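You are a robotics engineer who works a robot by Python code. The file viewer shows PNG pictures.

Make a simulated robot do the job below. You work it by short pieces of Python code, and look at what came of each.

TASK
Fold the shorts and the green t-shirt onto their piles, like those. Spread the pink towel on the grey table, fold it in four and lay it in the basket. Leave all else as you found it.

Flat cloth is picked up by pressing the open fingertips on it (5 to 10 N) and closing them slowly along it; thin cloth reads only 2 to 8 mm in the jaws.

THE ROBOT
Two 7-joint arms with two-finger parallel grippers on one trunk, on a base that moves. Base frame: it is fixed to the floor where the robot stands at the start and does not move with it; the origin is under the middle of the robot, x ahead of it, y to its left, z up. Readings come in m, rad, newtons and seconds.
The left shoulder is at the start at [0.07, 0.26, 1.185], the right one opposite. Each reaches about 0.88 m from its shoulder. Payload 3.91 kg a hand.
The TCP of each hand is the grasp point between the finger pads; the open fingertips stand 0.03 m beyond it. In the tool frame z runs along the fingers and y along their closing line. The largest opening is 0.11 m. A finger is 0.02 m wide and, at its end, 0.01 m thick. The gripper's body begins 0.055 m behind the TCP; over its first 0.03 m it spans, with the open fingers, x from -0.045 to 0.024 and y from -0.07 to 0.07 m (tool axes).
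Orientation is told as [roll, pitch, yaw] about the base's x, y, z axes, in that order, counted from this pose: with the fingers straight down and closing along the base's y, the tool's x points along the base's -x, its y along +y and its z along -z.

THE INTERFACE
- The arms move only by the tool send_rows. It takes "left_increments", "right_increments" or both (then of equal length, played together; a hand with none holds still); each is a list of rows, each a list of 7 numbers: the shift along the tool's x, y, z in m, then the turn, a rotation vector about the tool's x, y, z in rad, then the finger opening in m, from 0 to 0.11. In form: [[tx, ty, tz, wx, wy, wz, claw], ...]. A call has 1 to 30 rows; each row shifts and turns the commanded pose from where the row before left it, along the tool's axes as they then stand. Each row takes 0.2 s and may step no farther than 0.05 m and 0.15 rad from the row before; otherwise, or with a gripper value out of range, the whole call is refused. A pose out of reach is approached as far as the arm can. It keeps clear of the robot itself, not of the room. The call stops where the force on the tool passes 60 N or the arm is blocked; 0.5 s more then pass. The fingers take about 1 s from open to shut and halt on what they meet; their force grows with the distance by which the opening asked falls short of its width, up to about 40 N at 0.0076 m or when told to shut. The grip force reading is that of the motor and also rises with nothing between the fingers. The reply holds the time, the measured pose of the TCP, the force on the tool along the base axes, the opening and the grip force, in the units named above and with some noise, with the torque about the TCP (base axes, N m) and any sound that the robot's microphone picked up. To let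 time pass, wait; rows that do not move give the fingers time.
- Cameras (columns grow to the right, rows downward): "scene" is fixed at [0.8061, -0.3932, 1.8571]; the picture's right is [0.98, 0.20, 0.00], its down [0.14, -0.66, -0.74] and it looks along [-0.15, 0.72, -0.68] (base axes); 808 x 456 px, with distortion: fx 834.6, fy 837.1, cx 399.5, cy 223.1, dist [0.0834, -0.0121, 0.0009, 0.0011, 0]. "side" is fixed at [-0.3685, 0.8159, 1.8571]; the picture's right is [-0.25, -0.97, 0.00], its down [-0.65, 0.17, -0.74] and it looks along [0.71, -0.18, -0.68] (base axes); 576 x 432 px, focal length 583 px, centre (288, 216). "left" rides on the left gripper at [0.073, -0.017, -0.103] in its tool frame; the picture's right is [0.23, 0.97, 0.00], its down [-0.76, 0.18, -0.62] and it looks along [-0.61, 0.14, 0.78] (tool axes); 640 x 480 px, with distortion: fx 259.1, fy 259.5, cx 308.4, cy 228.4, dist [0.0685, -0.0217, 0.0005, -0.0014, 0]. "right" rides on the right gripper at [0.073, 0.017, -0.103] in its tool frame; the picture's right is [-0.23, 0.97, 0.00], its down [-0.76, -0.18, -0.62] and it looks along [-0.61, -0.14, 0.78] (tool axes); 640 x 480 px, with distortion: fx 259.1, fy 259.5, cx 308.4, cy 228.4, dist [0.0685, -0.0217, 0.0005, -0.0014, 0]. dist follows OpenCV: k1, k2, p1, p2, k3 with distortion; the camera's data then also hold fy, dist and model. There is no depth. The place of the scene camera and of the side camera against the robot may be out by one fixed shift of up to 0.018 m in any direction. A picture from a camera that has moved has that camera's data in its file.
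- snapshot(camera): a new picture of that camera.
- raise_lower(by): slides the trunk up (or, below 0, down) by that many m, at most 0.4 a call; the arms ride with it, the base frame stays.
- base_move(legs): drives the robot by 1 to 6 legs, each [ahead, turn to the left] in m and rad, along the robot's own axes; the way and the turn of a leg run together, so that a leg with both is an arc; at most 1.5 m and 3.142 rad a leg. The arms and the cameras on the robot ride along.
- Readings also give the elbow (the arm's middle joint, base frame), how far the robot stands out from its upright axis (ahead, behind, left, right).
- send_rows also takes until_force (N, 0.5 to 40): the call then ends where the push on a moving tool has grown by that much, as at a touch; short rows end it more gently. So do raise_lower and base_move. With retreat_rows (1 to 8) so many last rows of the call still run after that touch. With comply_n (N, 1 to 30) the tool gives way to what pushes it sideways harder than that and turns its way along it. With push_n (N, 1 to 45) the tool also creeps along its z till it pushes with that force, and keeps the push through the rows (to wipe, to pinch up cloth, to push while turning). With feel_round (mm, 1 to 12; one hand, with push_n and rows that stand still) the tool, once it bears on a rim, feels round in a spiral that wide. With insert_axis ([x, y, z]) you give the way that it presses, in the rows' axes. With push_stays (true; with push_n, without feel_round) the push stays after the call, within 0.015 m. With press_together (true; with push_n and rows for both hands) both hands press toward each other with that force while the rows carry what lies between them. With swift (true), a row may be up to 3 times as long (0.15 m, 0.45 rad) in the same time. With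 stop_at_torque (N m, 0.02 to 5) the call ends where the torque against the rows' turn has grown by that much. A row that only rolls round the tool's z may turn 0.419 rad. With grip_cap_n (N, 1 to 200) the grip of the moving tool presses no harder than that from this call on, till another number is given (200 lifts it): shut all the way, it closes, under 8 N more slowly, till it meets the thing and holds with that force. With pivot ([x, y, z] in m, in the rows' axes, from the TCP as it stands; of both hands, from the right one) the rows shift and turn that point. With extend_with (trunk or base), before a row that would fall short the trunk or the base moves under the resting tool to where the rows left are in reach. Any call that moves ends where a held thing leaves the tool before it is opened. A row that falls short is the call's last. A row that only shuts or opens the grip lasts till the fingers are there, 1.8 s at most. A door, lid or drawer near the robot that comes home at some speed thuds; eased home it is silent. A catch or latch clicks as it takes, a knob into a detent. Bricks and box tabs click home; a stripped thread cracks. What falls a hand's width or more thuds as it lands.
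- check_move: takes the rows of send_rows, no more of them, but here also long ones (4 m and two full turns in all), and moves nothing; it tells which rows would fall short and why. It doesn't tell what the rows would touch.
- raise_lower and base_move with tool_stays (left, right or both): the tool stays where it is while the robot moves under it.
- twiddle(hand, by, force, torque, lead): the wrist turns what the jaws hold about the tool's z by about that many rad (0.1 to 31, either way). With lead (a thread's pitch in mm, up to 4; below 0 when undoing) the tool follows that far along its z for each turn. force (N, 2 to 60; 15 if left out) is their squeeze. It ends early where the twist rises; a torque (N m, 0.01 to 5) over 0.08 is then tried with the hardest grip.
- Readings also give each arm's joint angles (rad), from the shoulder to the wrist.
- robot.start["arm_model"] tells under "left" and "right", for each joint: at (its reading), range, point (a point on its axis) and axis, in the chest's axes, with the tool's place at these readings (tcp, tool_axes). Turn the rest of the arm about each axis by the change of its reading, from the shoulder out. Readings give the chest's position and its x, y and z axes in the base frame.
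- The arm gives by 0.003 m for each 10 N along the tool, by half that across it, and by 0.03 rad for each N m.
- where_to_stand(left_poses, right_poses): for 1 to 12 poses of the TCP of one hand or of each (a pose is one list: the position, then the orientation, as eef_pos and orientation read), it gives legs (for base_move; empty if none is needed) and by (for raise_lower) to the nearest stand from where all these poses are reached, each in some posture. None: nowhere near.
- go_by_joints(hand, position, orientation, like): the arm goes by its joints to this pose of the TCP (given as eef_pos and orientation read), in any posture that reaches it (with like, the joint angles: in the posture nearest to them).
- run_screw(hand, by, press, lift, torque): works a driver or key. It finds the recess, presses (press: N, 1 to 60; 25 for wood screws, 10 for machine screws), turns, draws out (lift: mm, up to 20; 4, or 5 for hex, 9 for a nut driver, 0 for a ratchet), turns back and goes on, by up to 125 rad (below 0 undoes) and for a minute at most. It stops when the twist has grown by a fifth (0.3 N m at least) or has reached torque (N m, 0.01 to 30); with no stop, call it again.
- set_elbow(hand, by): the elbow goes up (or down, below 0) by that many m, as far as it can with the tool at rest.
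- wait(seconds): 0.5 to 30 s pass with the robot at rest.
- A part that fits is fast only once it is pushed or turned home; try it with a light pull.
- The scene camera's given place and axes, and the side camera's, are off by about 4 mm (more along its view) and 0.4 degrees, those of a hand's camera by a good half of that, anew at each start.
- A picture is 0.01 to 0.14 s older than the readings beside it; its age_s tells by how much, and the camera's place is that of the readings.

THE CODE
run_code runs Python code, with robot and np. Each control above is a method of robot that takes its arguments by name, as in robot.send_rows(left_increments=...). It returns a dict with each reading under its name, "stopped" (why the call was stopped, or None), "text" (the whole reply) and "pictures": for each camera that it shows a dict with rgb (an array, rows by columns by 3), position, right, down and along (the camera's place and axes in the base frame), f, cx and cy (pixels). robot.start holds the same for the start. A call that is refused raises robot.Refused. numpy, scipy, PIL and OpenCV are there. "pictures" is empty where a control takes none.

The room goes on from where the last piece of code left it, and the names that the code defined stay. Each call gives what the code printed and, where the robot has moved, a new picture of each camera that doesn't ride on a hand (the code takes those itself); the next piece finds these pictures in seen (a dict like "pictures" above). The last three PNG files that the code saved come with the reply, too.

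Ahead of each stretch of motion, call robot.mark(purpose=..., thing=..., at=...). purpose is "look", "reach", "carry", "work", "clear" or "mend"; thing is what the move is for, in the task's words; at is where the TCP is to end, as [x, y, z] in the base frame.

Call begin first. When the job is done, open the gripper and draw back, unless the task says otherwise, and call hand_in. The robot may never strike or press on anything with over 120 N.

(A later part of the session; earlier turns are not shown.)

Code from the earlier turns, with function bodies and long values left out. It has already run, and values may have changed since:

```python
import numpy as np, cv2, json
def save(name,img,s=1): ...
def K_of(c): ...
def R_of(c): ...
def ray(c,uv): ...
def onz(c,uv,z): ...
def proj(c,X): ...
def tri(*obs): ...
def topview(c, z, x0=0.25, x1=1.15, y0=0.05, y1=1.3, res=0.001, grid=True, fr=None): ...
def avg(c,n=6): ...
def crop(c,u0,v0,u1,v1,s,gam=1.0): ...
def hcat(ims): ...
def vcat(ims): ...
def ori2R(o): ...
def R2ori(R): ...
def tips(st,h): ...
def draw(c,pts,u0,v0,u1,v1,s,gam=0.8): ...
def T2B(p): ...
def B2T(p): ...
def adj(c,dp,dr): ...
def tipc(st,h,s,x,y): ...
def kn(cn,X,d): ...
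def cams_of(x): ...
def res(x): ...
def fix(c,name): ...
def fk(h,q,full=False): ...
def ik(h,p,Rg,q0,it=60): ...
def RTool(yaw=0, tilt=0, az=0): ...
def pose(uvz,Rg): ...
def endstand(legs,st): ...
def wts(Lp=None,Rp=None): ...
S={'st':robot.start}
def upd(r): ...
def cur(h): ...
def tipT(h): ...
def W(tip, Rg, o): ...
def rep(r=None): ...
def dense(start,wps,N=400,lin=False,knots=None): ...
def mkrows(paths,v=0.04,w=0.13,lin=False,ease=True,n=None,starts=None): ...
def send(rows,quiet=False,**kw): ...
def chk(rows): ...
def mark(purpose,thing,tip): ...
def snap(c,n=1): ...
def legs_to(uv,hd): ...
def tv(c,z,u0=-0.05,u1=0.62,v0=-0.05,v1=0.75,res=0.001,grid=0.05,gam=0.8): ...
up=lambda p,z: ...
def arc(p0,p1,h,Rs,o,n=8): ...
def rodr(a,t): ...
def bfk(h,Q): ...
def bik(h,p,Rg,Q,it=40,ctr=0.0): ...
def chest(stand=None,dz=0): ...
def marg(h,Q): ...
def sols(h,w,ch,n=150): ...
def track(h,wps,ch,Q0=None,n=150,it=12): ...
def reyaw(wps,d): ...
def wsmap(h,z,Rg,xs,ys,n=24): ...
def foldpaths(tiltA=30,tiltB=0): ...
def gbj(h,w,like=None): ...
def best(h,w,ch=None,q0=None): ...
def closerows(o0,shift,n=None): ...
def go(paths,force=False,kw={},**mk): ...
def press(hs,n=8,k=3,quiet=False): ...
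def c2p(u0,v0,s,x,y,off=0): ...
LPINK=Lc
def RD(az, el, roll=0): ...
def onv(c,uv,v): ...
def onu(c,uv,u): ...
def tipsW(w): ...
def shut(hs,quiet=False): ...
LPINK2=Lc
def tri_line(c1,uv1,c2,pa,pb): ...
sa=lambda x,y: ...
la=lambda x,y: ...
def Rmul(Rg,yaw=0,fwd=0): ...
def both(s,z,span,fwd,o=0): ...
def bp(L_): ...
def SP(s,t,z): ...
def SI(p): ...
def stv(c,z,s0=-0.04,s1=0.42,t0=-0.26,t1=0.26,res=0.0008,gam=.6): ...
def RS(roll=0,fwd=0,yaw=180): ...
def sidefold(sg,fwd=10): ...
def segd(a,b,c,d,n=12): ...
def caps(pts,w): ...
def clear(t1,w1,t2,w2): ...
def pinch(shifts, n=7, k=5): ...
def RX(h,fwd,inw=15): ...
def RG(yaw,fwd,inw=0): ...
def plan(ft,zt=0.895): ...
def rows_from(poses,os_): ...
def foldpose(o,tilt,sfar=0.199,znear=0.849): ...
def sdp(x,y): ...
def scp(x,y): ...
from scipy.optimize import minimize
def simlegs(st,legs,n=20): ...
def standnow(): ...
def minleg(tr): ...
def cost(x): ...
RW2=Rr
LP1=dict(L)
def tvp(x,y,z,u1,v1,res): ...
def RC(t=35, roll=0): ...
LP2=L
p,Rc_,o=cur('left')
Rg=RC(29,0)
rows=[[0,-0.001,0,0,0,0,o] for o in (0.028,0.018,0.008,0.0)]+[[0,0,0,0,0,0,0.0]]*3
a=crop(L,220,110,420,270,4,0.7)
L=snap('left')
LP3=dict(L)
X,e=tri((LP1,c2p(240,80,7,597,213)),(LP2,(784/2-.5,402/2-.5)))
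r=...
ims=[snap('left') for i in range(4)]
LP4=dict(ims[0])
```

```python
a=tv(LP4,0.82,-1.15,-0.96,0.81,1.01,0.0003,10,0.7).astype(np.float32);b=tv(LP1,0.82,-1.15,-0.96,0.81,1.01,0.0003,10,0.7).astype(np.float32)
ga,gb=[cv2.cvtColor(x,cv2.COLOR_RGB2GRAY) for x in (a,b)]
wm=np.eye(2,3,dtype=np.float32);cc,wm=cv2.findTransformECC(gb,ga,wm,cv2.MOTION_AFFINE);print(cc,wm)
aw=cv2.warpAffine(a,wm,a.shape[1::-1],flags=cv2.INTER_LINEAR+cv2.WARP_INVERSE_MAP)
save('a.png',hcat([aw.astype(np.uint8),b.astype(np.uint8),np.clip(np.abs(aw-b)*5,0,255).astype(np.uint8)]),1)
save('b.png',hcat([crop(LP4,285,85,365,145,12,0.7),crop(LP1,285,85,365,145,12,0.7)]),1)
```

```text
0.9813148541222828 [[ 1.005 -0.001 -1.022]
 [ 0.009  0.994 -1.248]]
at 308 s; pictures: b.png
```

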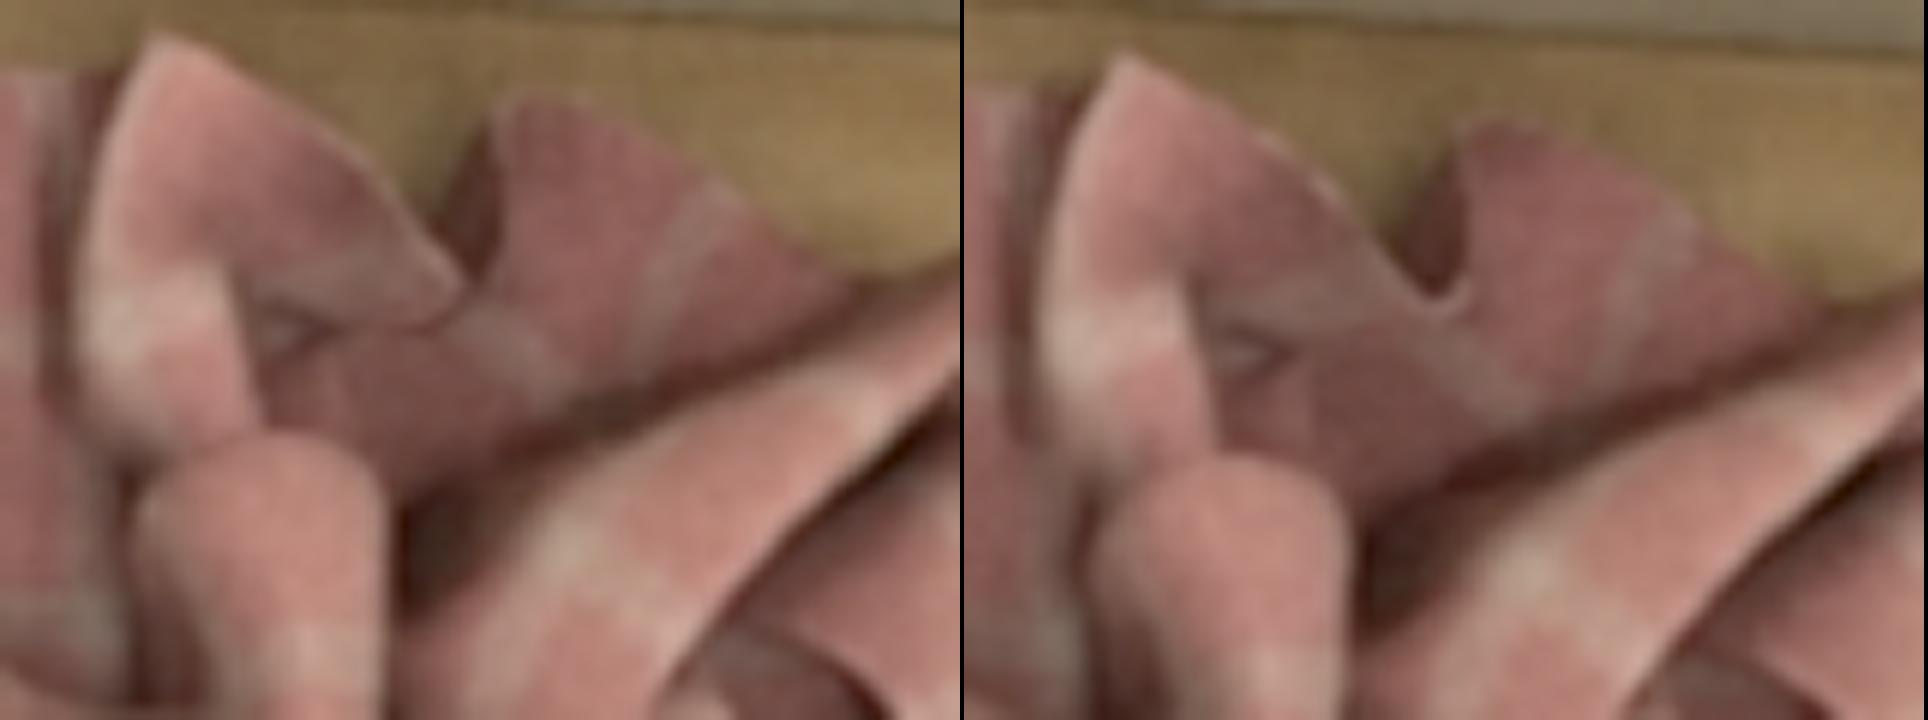

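```python
save('a.png',hcat([aw.astype(np.uint8),b.astype(np.uint8),np.clip(np.abs(aw-b)*5,0,255).astype(np.uint8)]),0.95)
a2=LP4['rgb'].astype(np.float32);b2=LP1['rgb'].astype(np.float32)
ga,gb=[cv2.cvtColor(x,cv2.COLOR_RGB2GRAY)[60:230] for x in (a2,b2)]
wm=np.eye(3,dtype=np.float32);cc,wm=cv2.findTransformECC(gb,ga,wm,cv2.MOTION_HOMOGRAPHY);print(cc)
aw2=cv2.warpPerspective(a2[60:230],wm,(640,170),flags=cv2.INTER_LINEAR+cv2.WARP_INVERSE_MAP)
save('b.png',vcat([aw2.astype(np.uint8),b2[60:230].astype(np.uint8),np.clip(np.abs(aw2-b2[60:230])*6,0,255).astype(np.uint8)]),2.5)
```

```text
0.9940272299330257
at 308 s; pictures: a.png, b.png
```

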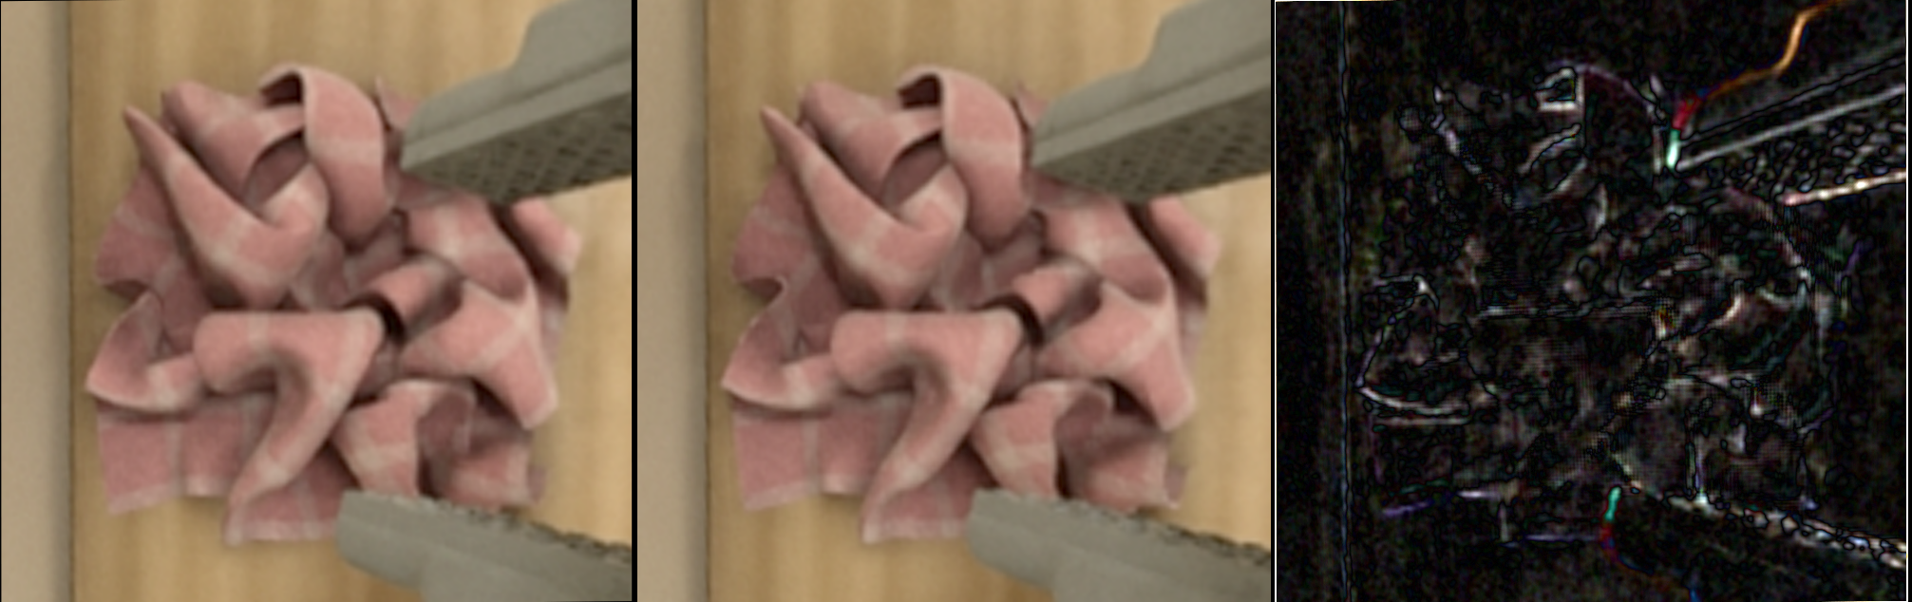

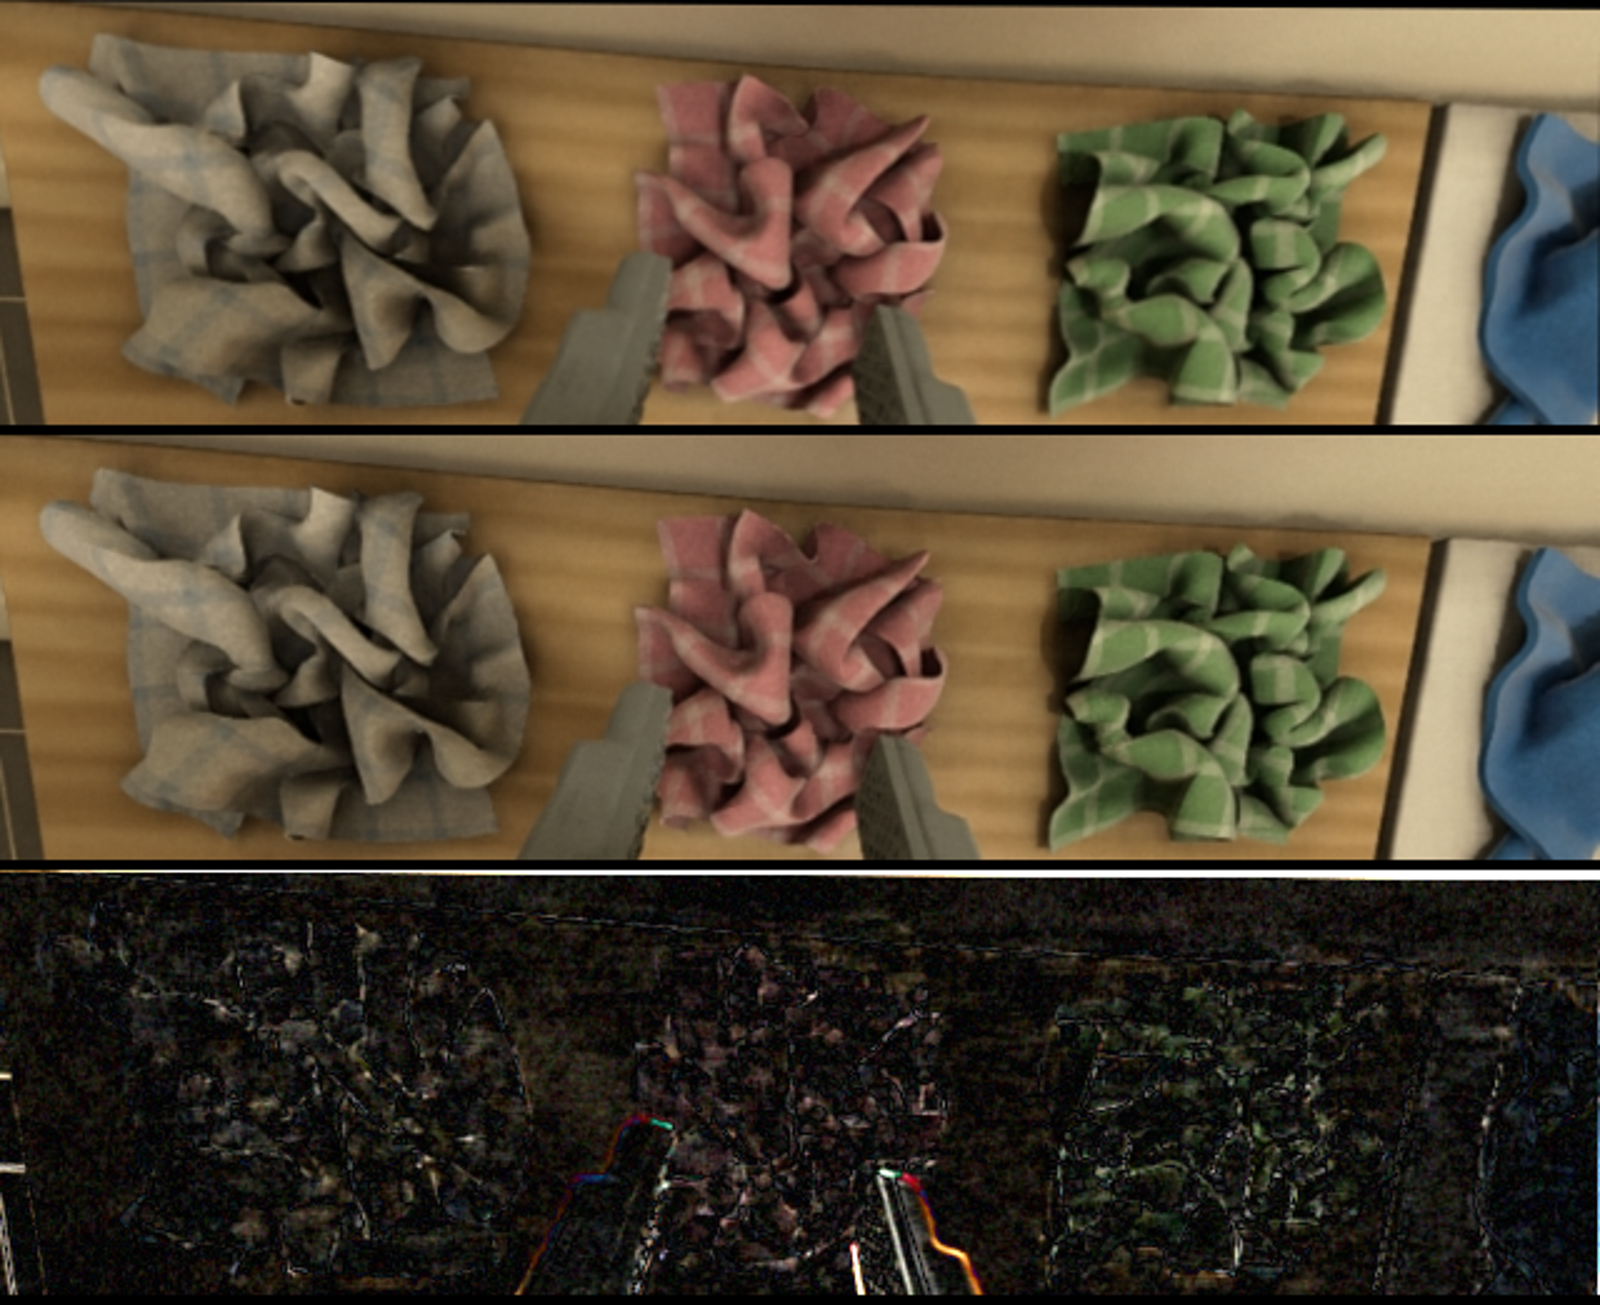

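```python
def RF(x,y,z,st=None):
    st=st or standnow();a=np.radians(st[2]);return [st[0]+x*np.cos(a)-y*np.sin(a),st[1]+x*np.sin(a)+y*np.cos(a),z]
hd=standnow()[2]
mark('reach','pink towel',[0.14,-1.0,0.97])
P={'left':[W(RF(0.50,0.36,1.10),RTool(180+hd+8,28,hd+8),0.05),W(RF(0.44,0.27,1.14),RTool(180+hd,28,hd),0.05)],
   'right':[W(RF(0.40,-0.27,1.12),RTool(168+hd,5,hd),0.05),W(RF(0.47,-0.24,1.13),RTool(180+hd,30,hd),0.05)]}
r=go(P,v=0.035)
goal=np.array([-0.37,-0.75,-5])
for lg in ([[0,-1.0],[0,-1.2],[0.8,0],[0.36,1.05]],):
    tr=simlegs(standnow(),lg);print(tr[-1],minleg(tr))
def cost(x):
    tr=simlegs(standnow(),[[0,x[0]],[x[1],0],[0.35,x[2]]]);e=tr[-1]-goal;return 100*(e[0]**2+e[1]**2)+0.01*e[2]**2
o=minimize(cost,[-2.2,0.8,1.0],method='Nelder-Mead');lg=[[0,o.x[0]],[o.x[1],0],[0.35,o.x[2]]];tr=simlegs(standnow(),lg);print(lg,tr[::10],minleg(tr),r['stands out'])
```

```text
check(10 rows,/1): left hand would fall short: row 9, 10 (row 9: joint 3, 4 at its end (1 is at the shoulder); short by 0.009 m and 0.017 rad; the last pose is in reach with the trunk moved by -0.15 m; with extend_with the robot looks for a place from which the rows are in reach)
NOT SENT
[-0.394 -0.753 -4.878] [0.987 0.458 0.399 0.439 0.883]
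Traceback (most recent call last):
  File "code127", line 13, in <module>
    o=minimize(cost,[-2.2,0.8,1.0],method='Nelder-Mead');lg=[[0,o.x[0]],[o.x[1],0],[0.35,o.x[2]]];tr=simlegs(standnow(),lg);print(lg,tr[::10],minleg(tr),r['stands out'])
                                                                                                                                                         ~^^^^^^^^^^^^^^
TypeError: 'NoneType' object is not subscriptable
at 308 s; pictures: scene, side
```

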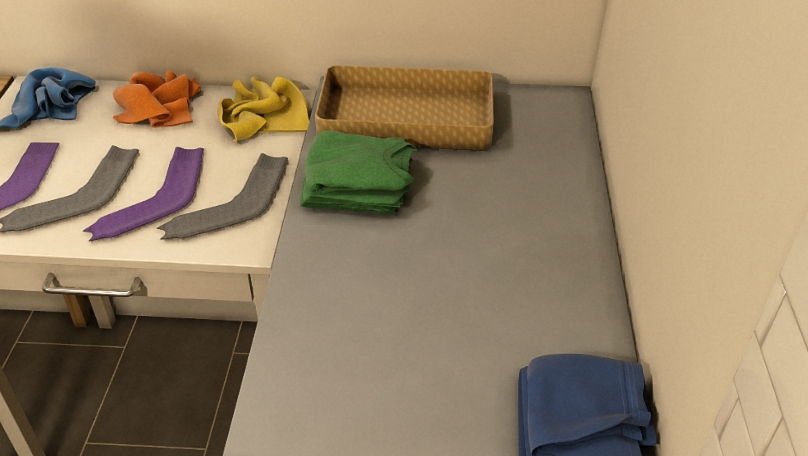

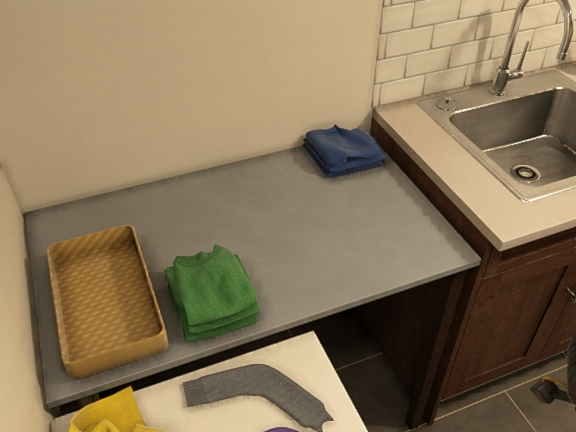

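```python
P={'left':[W(RF(0.53,0.36,1.08),RTool(180+hd+8,22,hd+8),0.05),W(RF(0.48,0.28,1.13),RTool(180+hd,15,hd),0.05)],
   'right':[W(RF(0.43,-0.27,1.12),RTool(168+hd,5,hd),0.05),W(RF(0.53,-0.24,1.14),RTool(180+hd,33,hd),0.05)]}
r=go(P,v=0.035)
lg=[[0.0,float(o.x[0])],[float(o.x[1]),0.0],[0.35,float(o.x[2])]];tr=simlegs(standnow(),lg);print(lg,tr[::10],minleg(tr))
if r:
    print(r['stands out'])
    r=upd(robot.base_move(legs=lg));rep(r)
    L=snap('left');Rr=snap('right')
    save('a.png',hcat([L['rgb'],Rr['rgb']]),1.5)
```

```text
check(11 rows,/1): every row is in reach
t 310.2 stopped None base [-1.014  0.17 ] 61.0 chest z 1.3686
  left tip [-1.026  0.725  1.13 ] ori [  -0.5   15.  -119.1] F [0.6, -0.2, 0.0] open 0.0484 grip 0.1 elb [-1.28  0.71  1.48] q [ 2.01  0.74 -2.02  2.24 -1.24 -0.1  -0.12]
  right tip [-0.547  0.517  1.14 ] ori [   0.1   32.9 -119. ] F [0.3, -0.6, 0.2] open 0.0503 grip 0.1 elb [-0.44  0.28  1.49] q [ 1.98  0.6  -2.04  2.29 -1.22 -0.47  0.06]
  # left joints allow a turn about the tool's z of: [2.793, -3.142]
  # right joints allow a turn about the tool's z of: [2.967, -2.967]
[[0.0, -2.171031429232101], [0.8179432946294969, 0.0], [0.35, 1.0188831624173824]] [[ -1.014   0.17   61.012]
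 [ -1.014   0.17   -1.183]
 [ -1.014   0.17  -63.379]
 [ -0.83   -0.196 -63.379]
 [ -0.647  -0.562 -63.379]
 [ -0.533  -0.692 -34.19 ]
 [ -0.37   -0.75   -5.001]] [0.982 0.458 0.399 0.439 0.866]
[0.54, 0.28, 0.57, 0.53]
t 323.1 stopped None base [-0.316 -0.725] -1.7 chest z 1.371
  left tip [ 0.171 -0.454  1.132] ori [ -0.5  15.  178.3] F [0.0, -0.6, 0.3] open 0.0484 grip 0.0 elb [ 0.03 -0.23  1.49] q [ 2.03  0.76 -2.02  2.31 -1.25 -0.11 -0.07]
  right tip [ 0.207 -0.978  1.142] ori [  0.   33.  178.4] F [0.0, -0.2, -0.1] open 0.0503 grip 0.0 elb [ 0.04 -1.18  1.49] q [ 2.    0.6  -2.05  2.35 -1.24 -0.48  0.13]
at 323 s; pictures: scene, side, a.png
```

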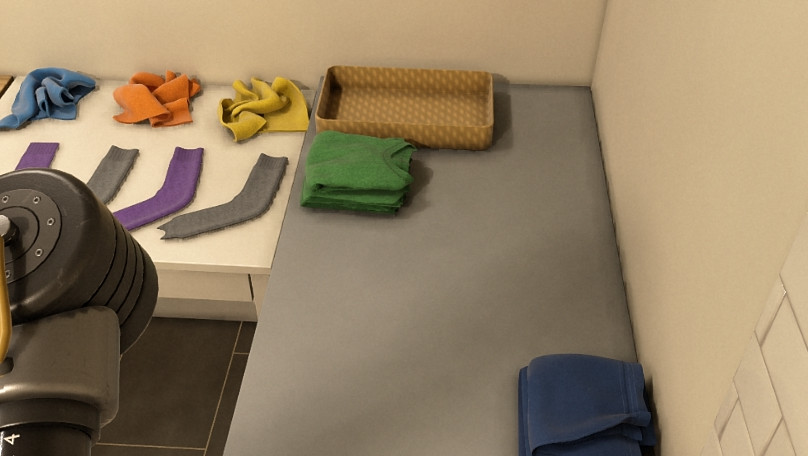

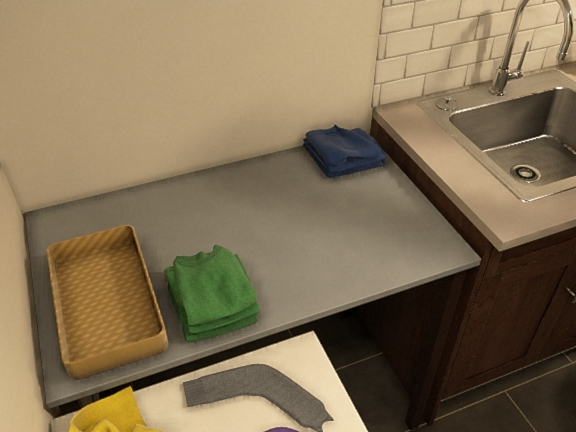

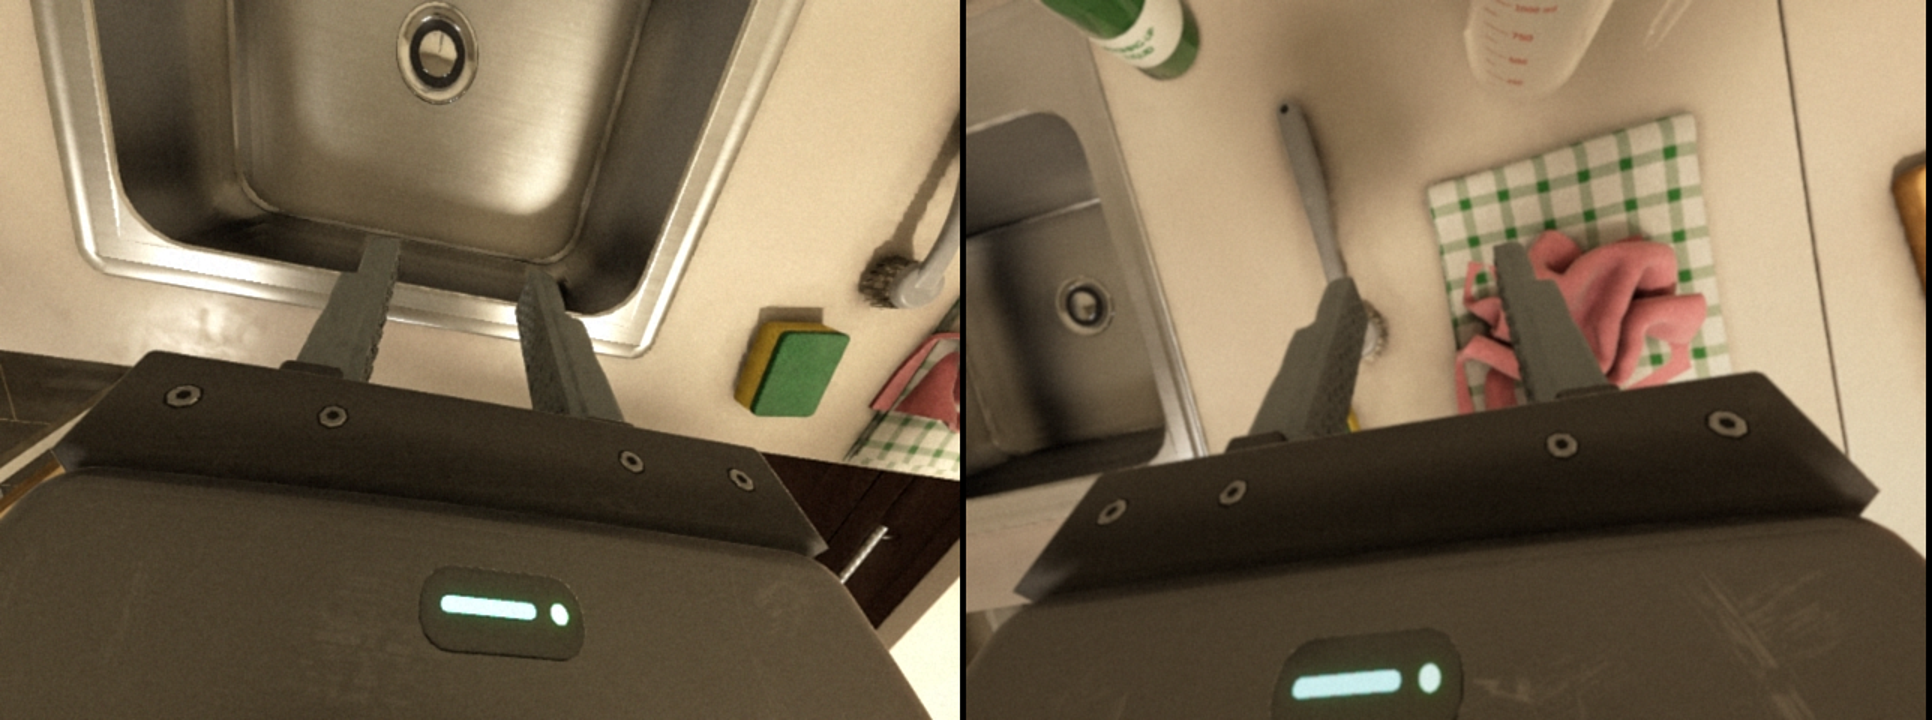

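```python
def avg(cam,n=4):
    ims=[snap(cam) for i in range(n)];c=dict(ims[0]);c['rgb']=np.mean([i['rgb'] for i in ims],axis=0).astype(np.uint8);return c
RK1=avg('right');LK1=avg('left')
save('a.png',hcat([crop(RK1,300,130,510,300,6,0.8),crop(LK1,540,180,640,320,7,0.8)]),1)
save('b.png',hcat([tv(RK1,0.93,-0.05,0.5,-1.25,-0.65,0.0007,0.05),tv(LK1,0.93,-0.05,0.5,-1.25,-0.65,0.0007,0.05)]),1)
```

```text
Traceback (most recent call last):
  File "code12", line 73, in snap
    p=avg(c,n)
  File "code129", line 2, in avg
    ims=[snap(cam) for i in range(n)];c=dict(ims[0]);c['rgb']=np.mean([i['rgb'] for i in ims],axis=0).astype(np.uint8);return c
         ~~~~^^^^^
  File "code12", line 73, in snap
    p=avg(c,n)
  File "code129", line 2, in avg
    ims=[snap(cam) for i in range(n)];c=dict(ims[0]);c['rgb']=np.mean([i['rgb'] for i in ims],axis=0).astype(np.uint8);return c
         ~~~~^^^^^
RecursionError: maximum recursion depth exceeded
at 323 s; pictures: none, as the robot has not moved
```

```python
def avg(c,n=6):
    ims=[]
    for i in range(n):
        p=robot.snapshot(camera=c)['pictures'][c]; ims.append(p['rgb'].astype(np.float32))
    p=dict(p); p['rgb']=np.mean(ims,0).round().astype(np.uint8); return p
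RK1=snap('right',4);LK1=snap('left',4)
save('a.png',hcat([crop(RK1,300,130,510,300,6,0.8),crop(LK1,540,180,640,320,7,0.8)]),1)
save('b.png',hcat([tv(RK1,0.93,-0.05,0.5,-1.25,-0.65,0.0007,0.05),tv(LK1,0.93,-0.05,0.5,-1.25,-0.65,0.0007,0.05)]),1)
```

```text
at 323 s; pictures: a.png, b.png
```

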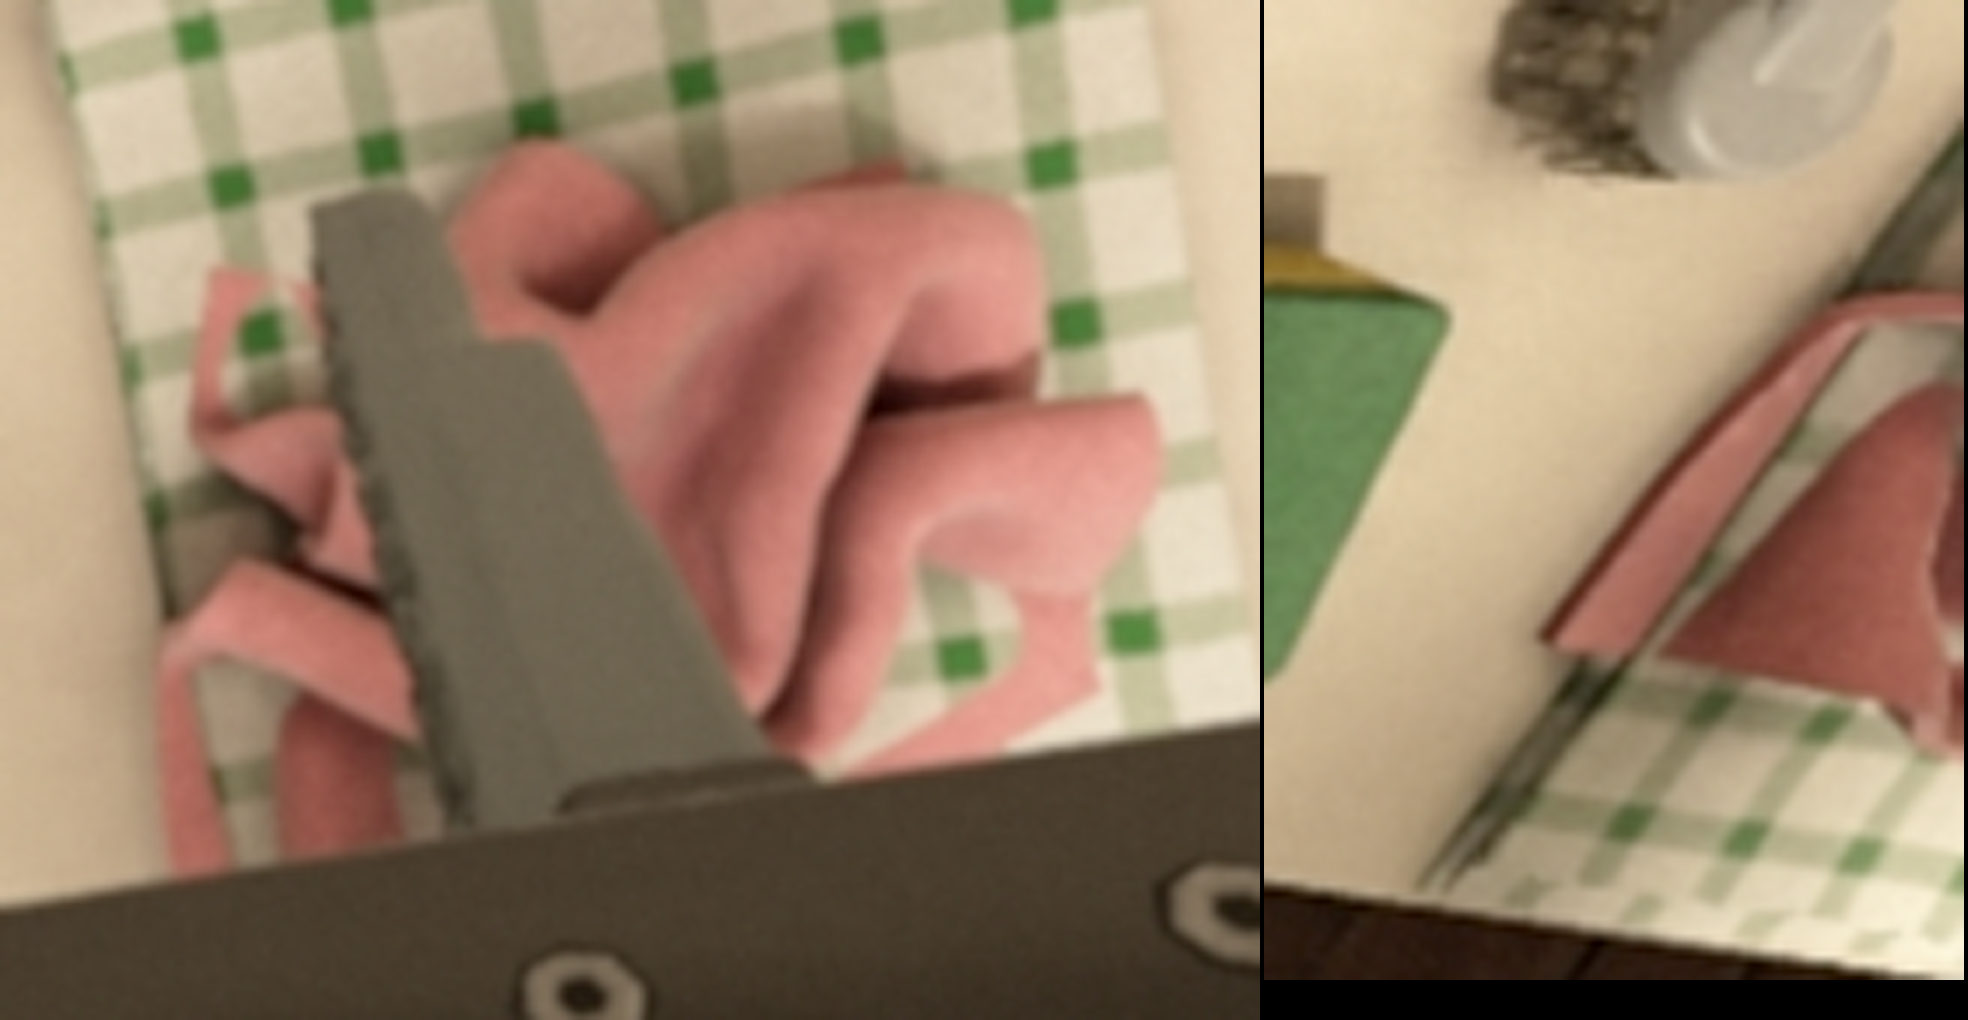

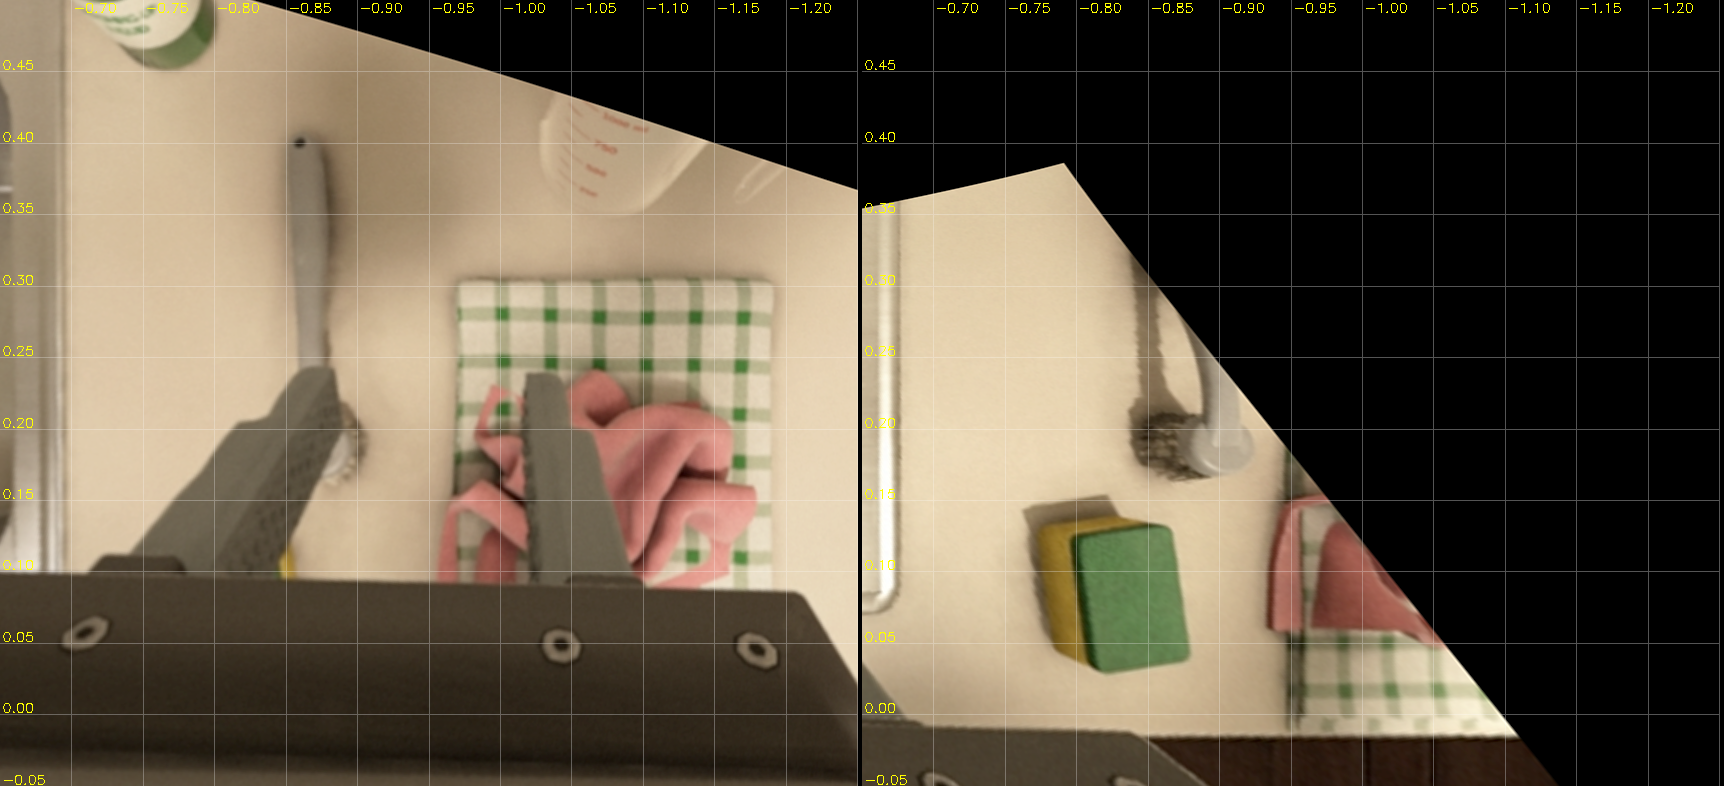

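```python
rk=lambda x,y:c2p(300,130,6,x,y);lk=lambda x,y:c2p(540,180,7,x,y,1264)
for nm,a,b in [('brush?',None,None),('bend',rk(163,640),lk(1835,305))]:
    if a: X,e=tri((RK1,a),(LK1,b));print(nm,B2T(X),e)
ZC=0.917
for nm,c,p in [('NL',LK1,lk(1545,638)),('NLb',LK1,lk(1880,700)),('NR',RK1,rk(1100,690)),('NRb',RK1,rk(1000,750)),('NRside',RK1,rk(1092,595)),('FL',RK1,rk(213,270)),('FR',RK1,rk(905,165)),('Ledge',RK1,rk(172,875))]:
    print(nm,B2T(onz(c,p,ZC)))
def RP(h,fwd=0,inw=10,yaw=0): return Rmul(RTool(270,inw,-90) if h=='left' else RTool(90,inw,90),yaw,fwd)
dz0=S['st']['chest position'][2]-1.1846
for hd_ in (-20,-28,-35,-42):
  for dz in (dz0,dz0+0.06):
    ch=chest((-0.335,-0.72,hd_),dz);o=[]
    for h,p in (('left',[0.075,-0.97,0.92]),('right',[0.115,-1.155,0.92])):
        w=[W(np.add(p,[0,0,0.08]),RP(h,0,15),0),W(p,RP(h,0,5),0),W(np.add(p,[0,0.04 if h=='left' else -0.02,0.3]),RP(h,0,10),0)]
        t=track(h,w,ch,None,120);o.append(None if t is None else (round(float(t[0]),2),t[1][1].round(2)))
    print(hd_,round(dz,2),o)
```

```text
bend [ 0.147 -0.964  0.918] [0.0015, 0.0015]
NL [ 0.055 -0.953  0.917]
NLb [ 0.054 -1.048  0.917]
NR [ 0.095 -1.166  0.917]
NRb [ 0.086 -1.144  0.917]
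NRside [ 0.117 -1.168  0.917]
FL [ 0.232 -0.994  0.917]
FR [ 0.218 -1.145  0.917]
Ledge [ 0.09  -0.954  0.917]
-20 0.19 [(0.17, array([ 1.4 , -0.23, -1.93,  1.24, -1.13, -0.08,  1.84])), (0.28, array([ 1.58,  0.42, -2.27,  1.37, -0.84,  0.21,  0.65]))]
-20 0.25 [(0.15, array([ 1.24, -0.25, -1.91,  1.06, -1.1 , -0.16,  1.67])), (0.31, array([ 1.44,  0.38, -2.24,  1.21, -0.81,  0.19,  0.57]))]
-28 0.19 [(0.3, array([ 1.5 , -0.1 , -2.09,  1.46, -0.98, -0.05,  2.06])), (0.29, array([ 1.55,  0.2 , -2.26,  1.16, -0.87,  0.32,  0.57]))]
-28 0.25 [(0.25, array([ 1.41, -0.15, -2.21,  1.33, -0.85, -0.05,  2.01])), (0.31, array([ 1.41,  0.15, -2.26,  0.98, -0.84,  0.31,  0.49]))]
-35 0.19 [(0.37, array([ 1.57,  0.01, -2.2 ,  1.62, -0.87, -0.08,  2.21])), (0.28, array([ 1.51, -0.02, -2.28,  0.91, -0.9 ,  0.44,  0.47]))]
-35 0.25 [(0.37, array([ 1.42,  0.01, -2.19,  1.47, -0.86, -0.14,  2.08])), (0.25, array([ 1.35, -0.09, -2.31,  0.66, -0.88,  0.47,  0.37]))]
-42 0.19 [(0.33, array([ 1.55,  0.18, -2.16,  1.75, -0.92, -0.17,  2.26])), (0.13, array([ 1.44, -0.27, -2.44,  0.57, -0.89,  0.67,  0.39]))]
-42 0.25 [(0.31, array([ 1.41,  0.17, -2.17,  1.61, -0.88, -0.23,  2.15])), (-0.01, array([ 0.95, -0.24, -0.24,  0.36, -0.58, -1.32, -1.41]))]
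at 323 s; pictures: none, as the robot has not moved
```

```python
mark('reach','pink towel',[0.09,-1.06,0.92])
r=upd(robot.base_move(legs=[[-0.02,-0.46]]));rep(r)
P={'left':[W([0.13,-0.86,1.08],RP('left',5,10,-45),0.05),W([0.08,-0.945,1.0],RP('left',0,14),0.05)],
   'right':[W([0.09,-1.17,1.08],RP('right',15,8,40),0.05),W([0.11,-1.17,1.0],RP('right',0,14),0.05)]}
r=go(P,v=0.035)
LK2=snap('left',3);RK2=snap('right',3)
save('a.png',hcat([LK2['rgb'],RK2['rgb']]),1.5)
save('b.png',hcat([tv(LK2,0.92,0.0,0.3,-1.22,-0.9,0.0004,0.02),tv(RK2,0.92,0.0,0.3,-1.22,-0.9,0.0004,0.02)]),1)
```

```text
t 325.6 stopped None base [-0.337 -0.721] -28.1 chest z 1.3709
  left tip [ 0.224 -0.694  1.13 ] ori [ -0.4  14.8 151.9] F [-0.2, -0.4, 0.1] open 0.0484 grip 0.1 elb [ 0.2  -0.44  1.49] q [ 2.03  0.76 -2.02  2.31 -1.25 -0.11 -0.07]
  right tip [ 0.024 -1.18   1.141] ori [  0.1  32.8 152.1] F [0.0, -0.3, 0.0] open 0.0503 grip 0.2 elb [-0.22 -1.29  1.49] q [ 2.    0.6  -2.04  2.34 -1.24 -0.48  0.12]
check(18 rows,/1): every row is in reach
t 330.4 stopped None base [-0.337 -0.721] -28.1 chest z 1.3703
  left tip [ 0.078 -0.946  0.999] ori [  0.1 -13.9 -90.2] F [-0.4, -0.5, 0.3] open 0.0484 grip 0.1 elb [ 0.19 -0.68  1.35] q [ 1.54  0.14 -1.82  1.86 -1.13 -0.25  2.16]
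  right tip [ 0.108 -1.17   1.   ] ori [  0.  -14.   90.1] F [0.0, 0.1, -0.1] open 0.0503 grip 0.0 elb [-0.14 -1.26  1.36] q [ 1.58  0.4  -1.91  1.25 -1.16  0.33  0.4 ]
  # left joints allow a turn about the tool's z of: [5.411, -0.873]
  # right joints allow a turn about the tool's z of: [2.793, -3.665]
at 330 s; pictures: scene, side, a.png, b.png
```

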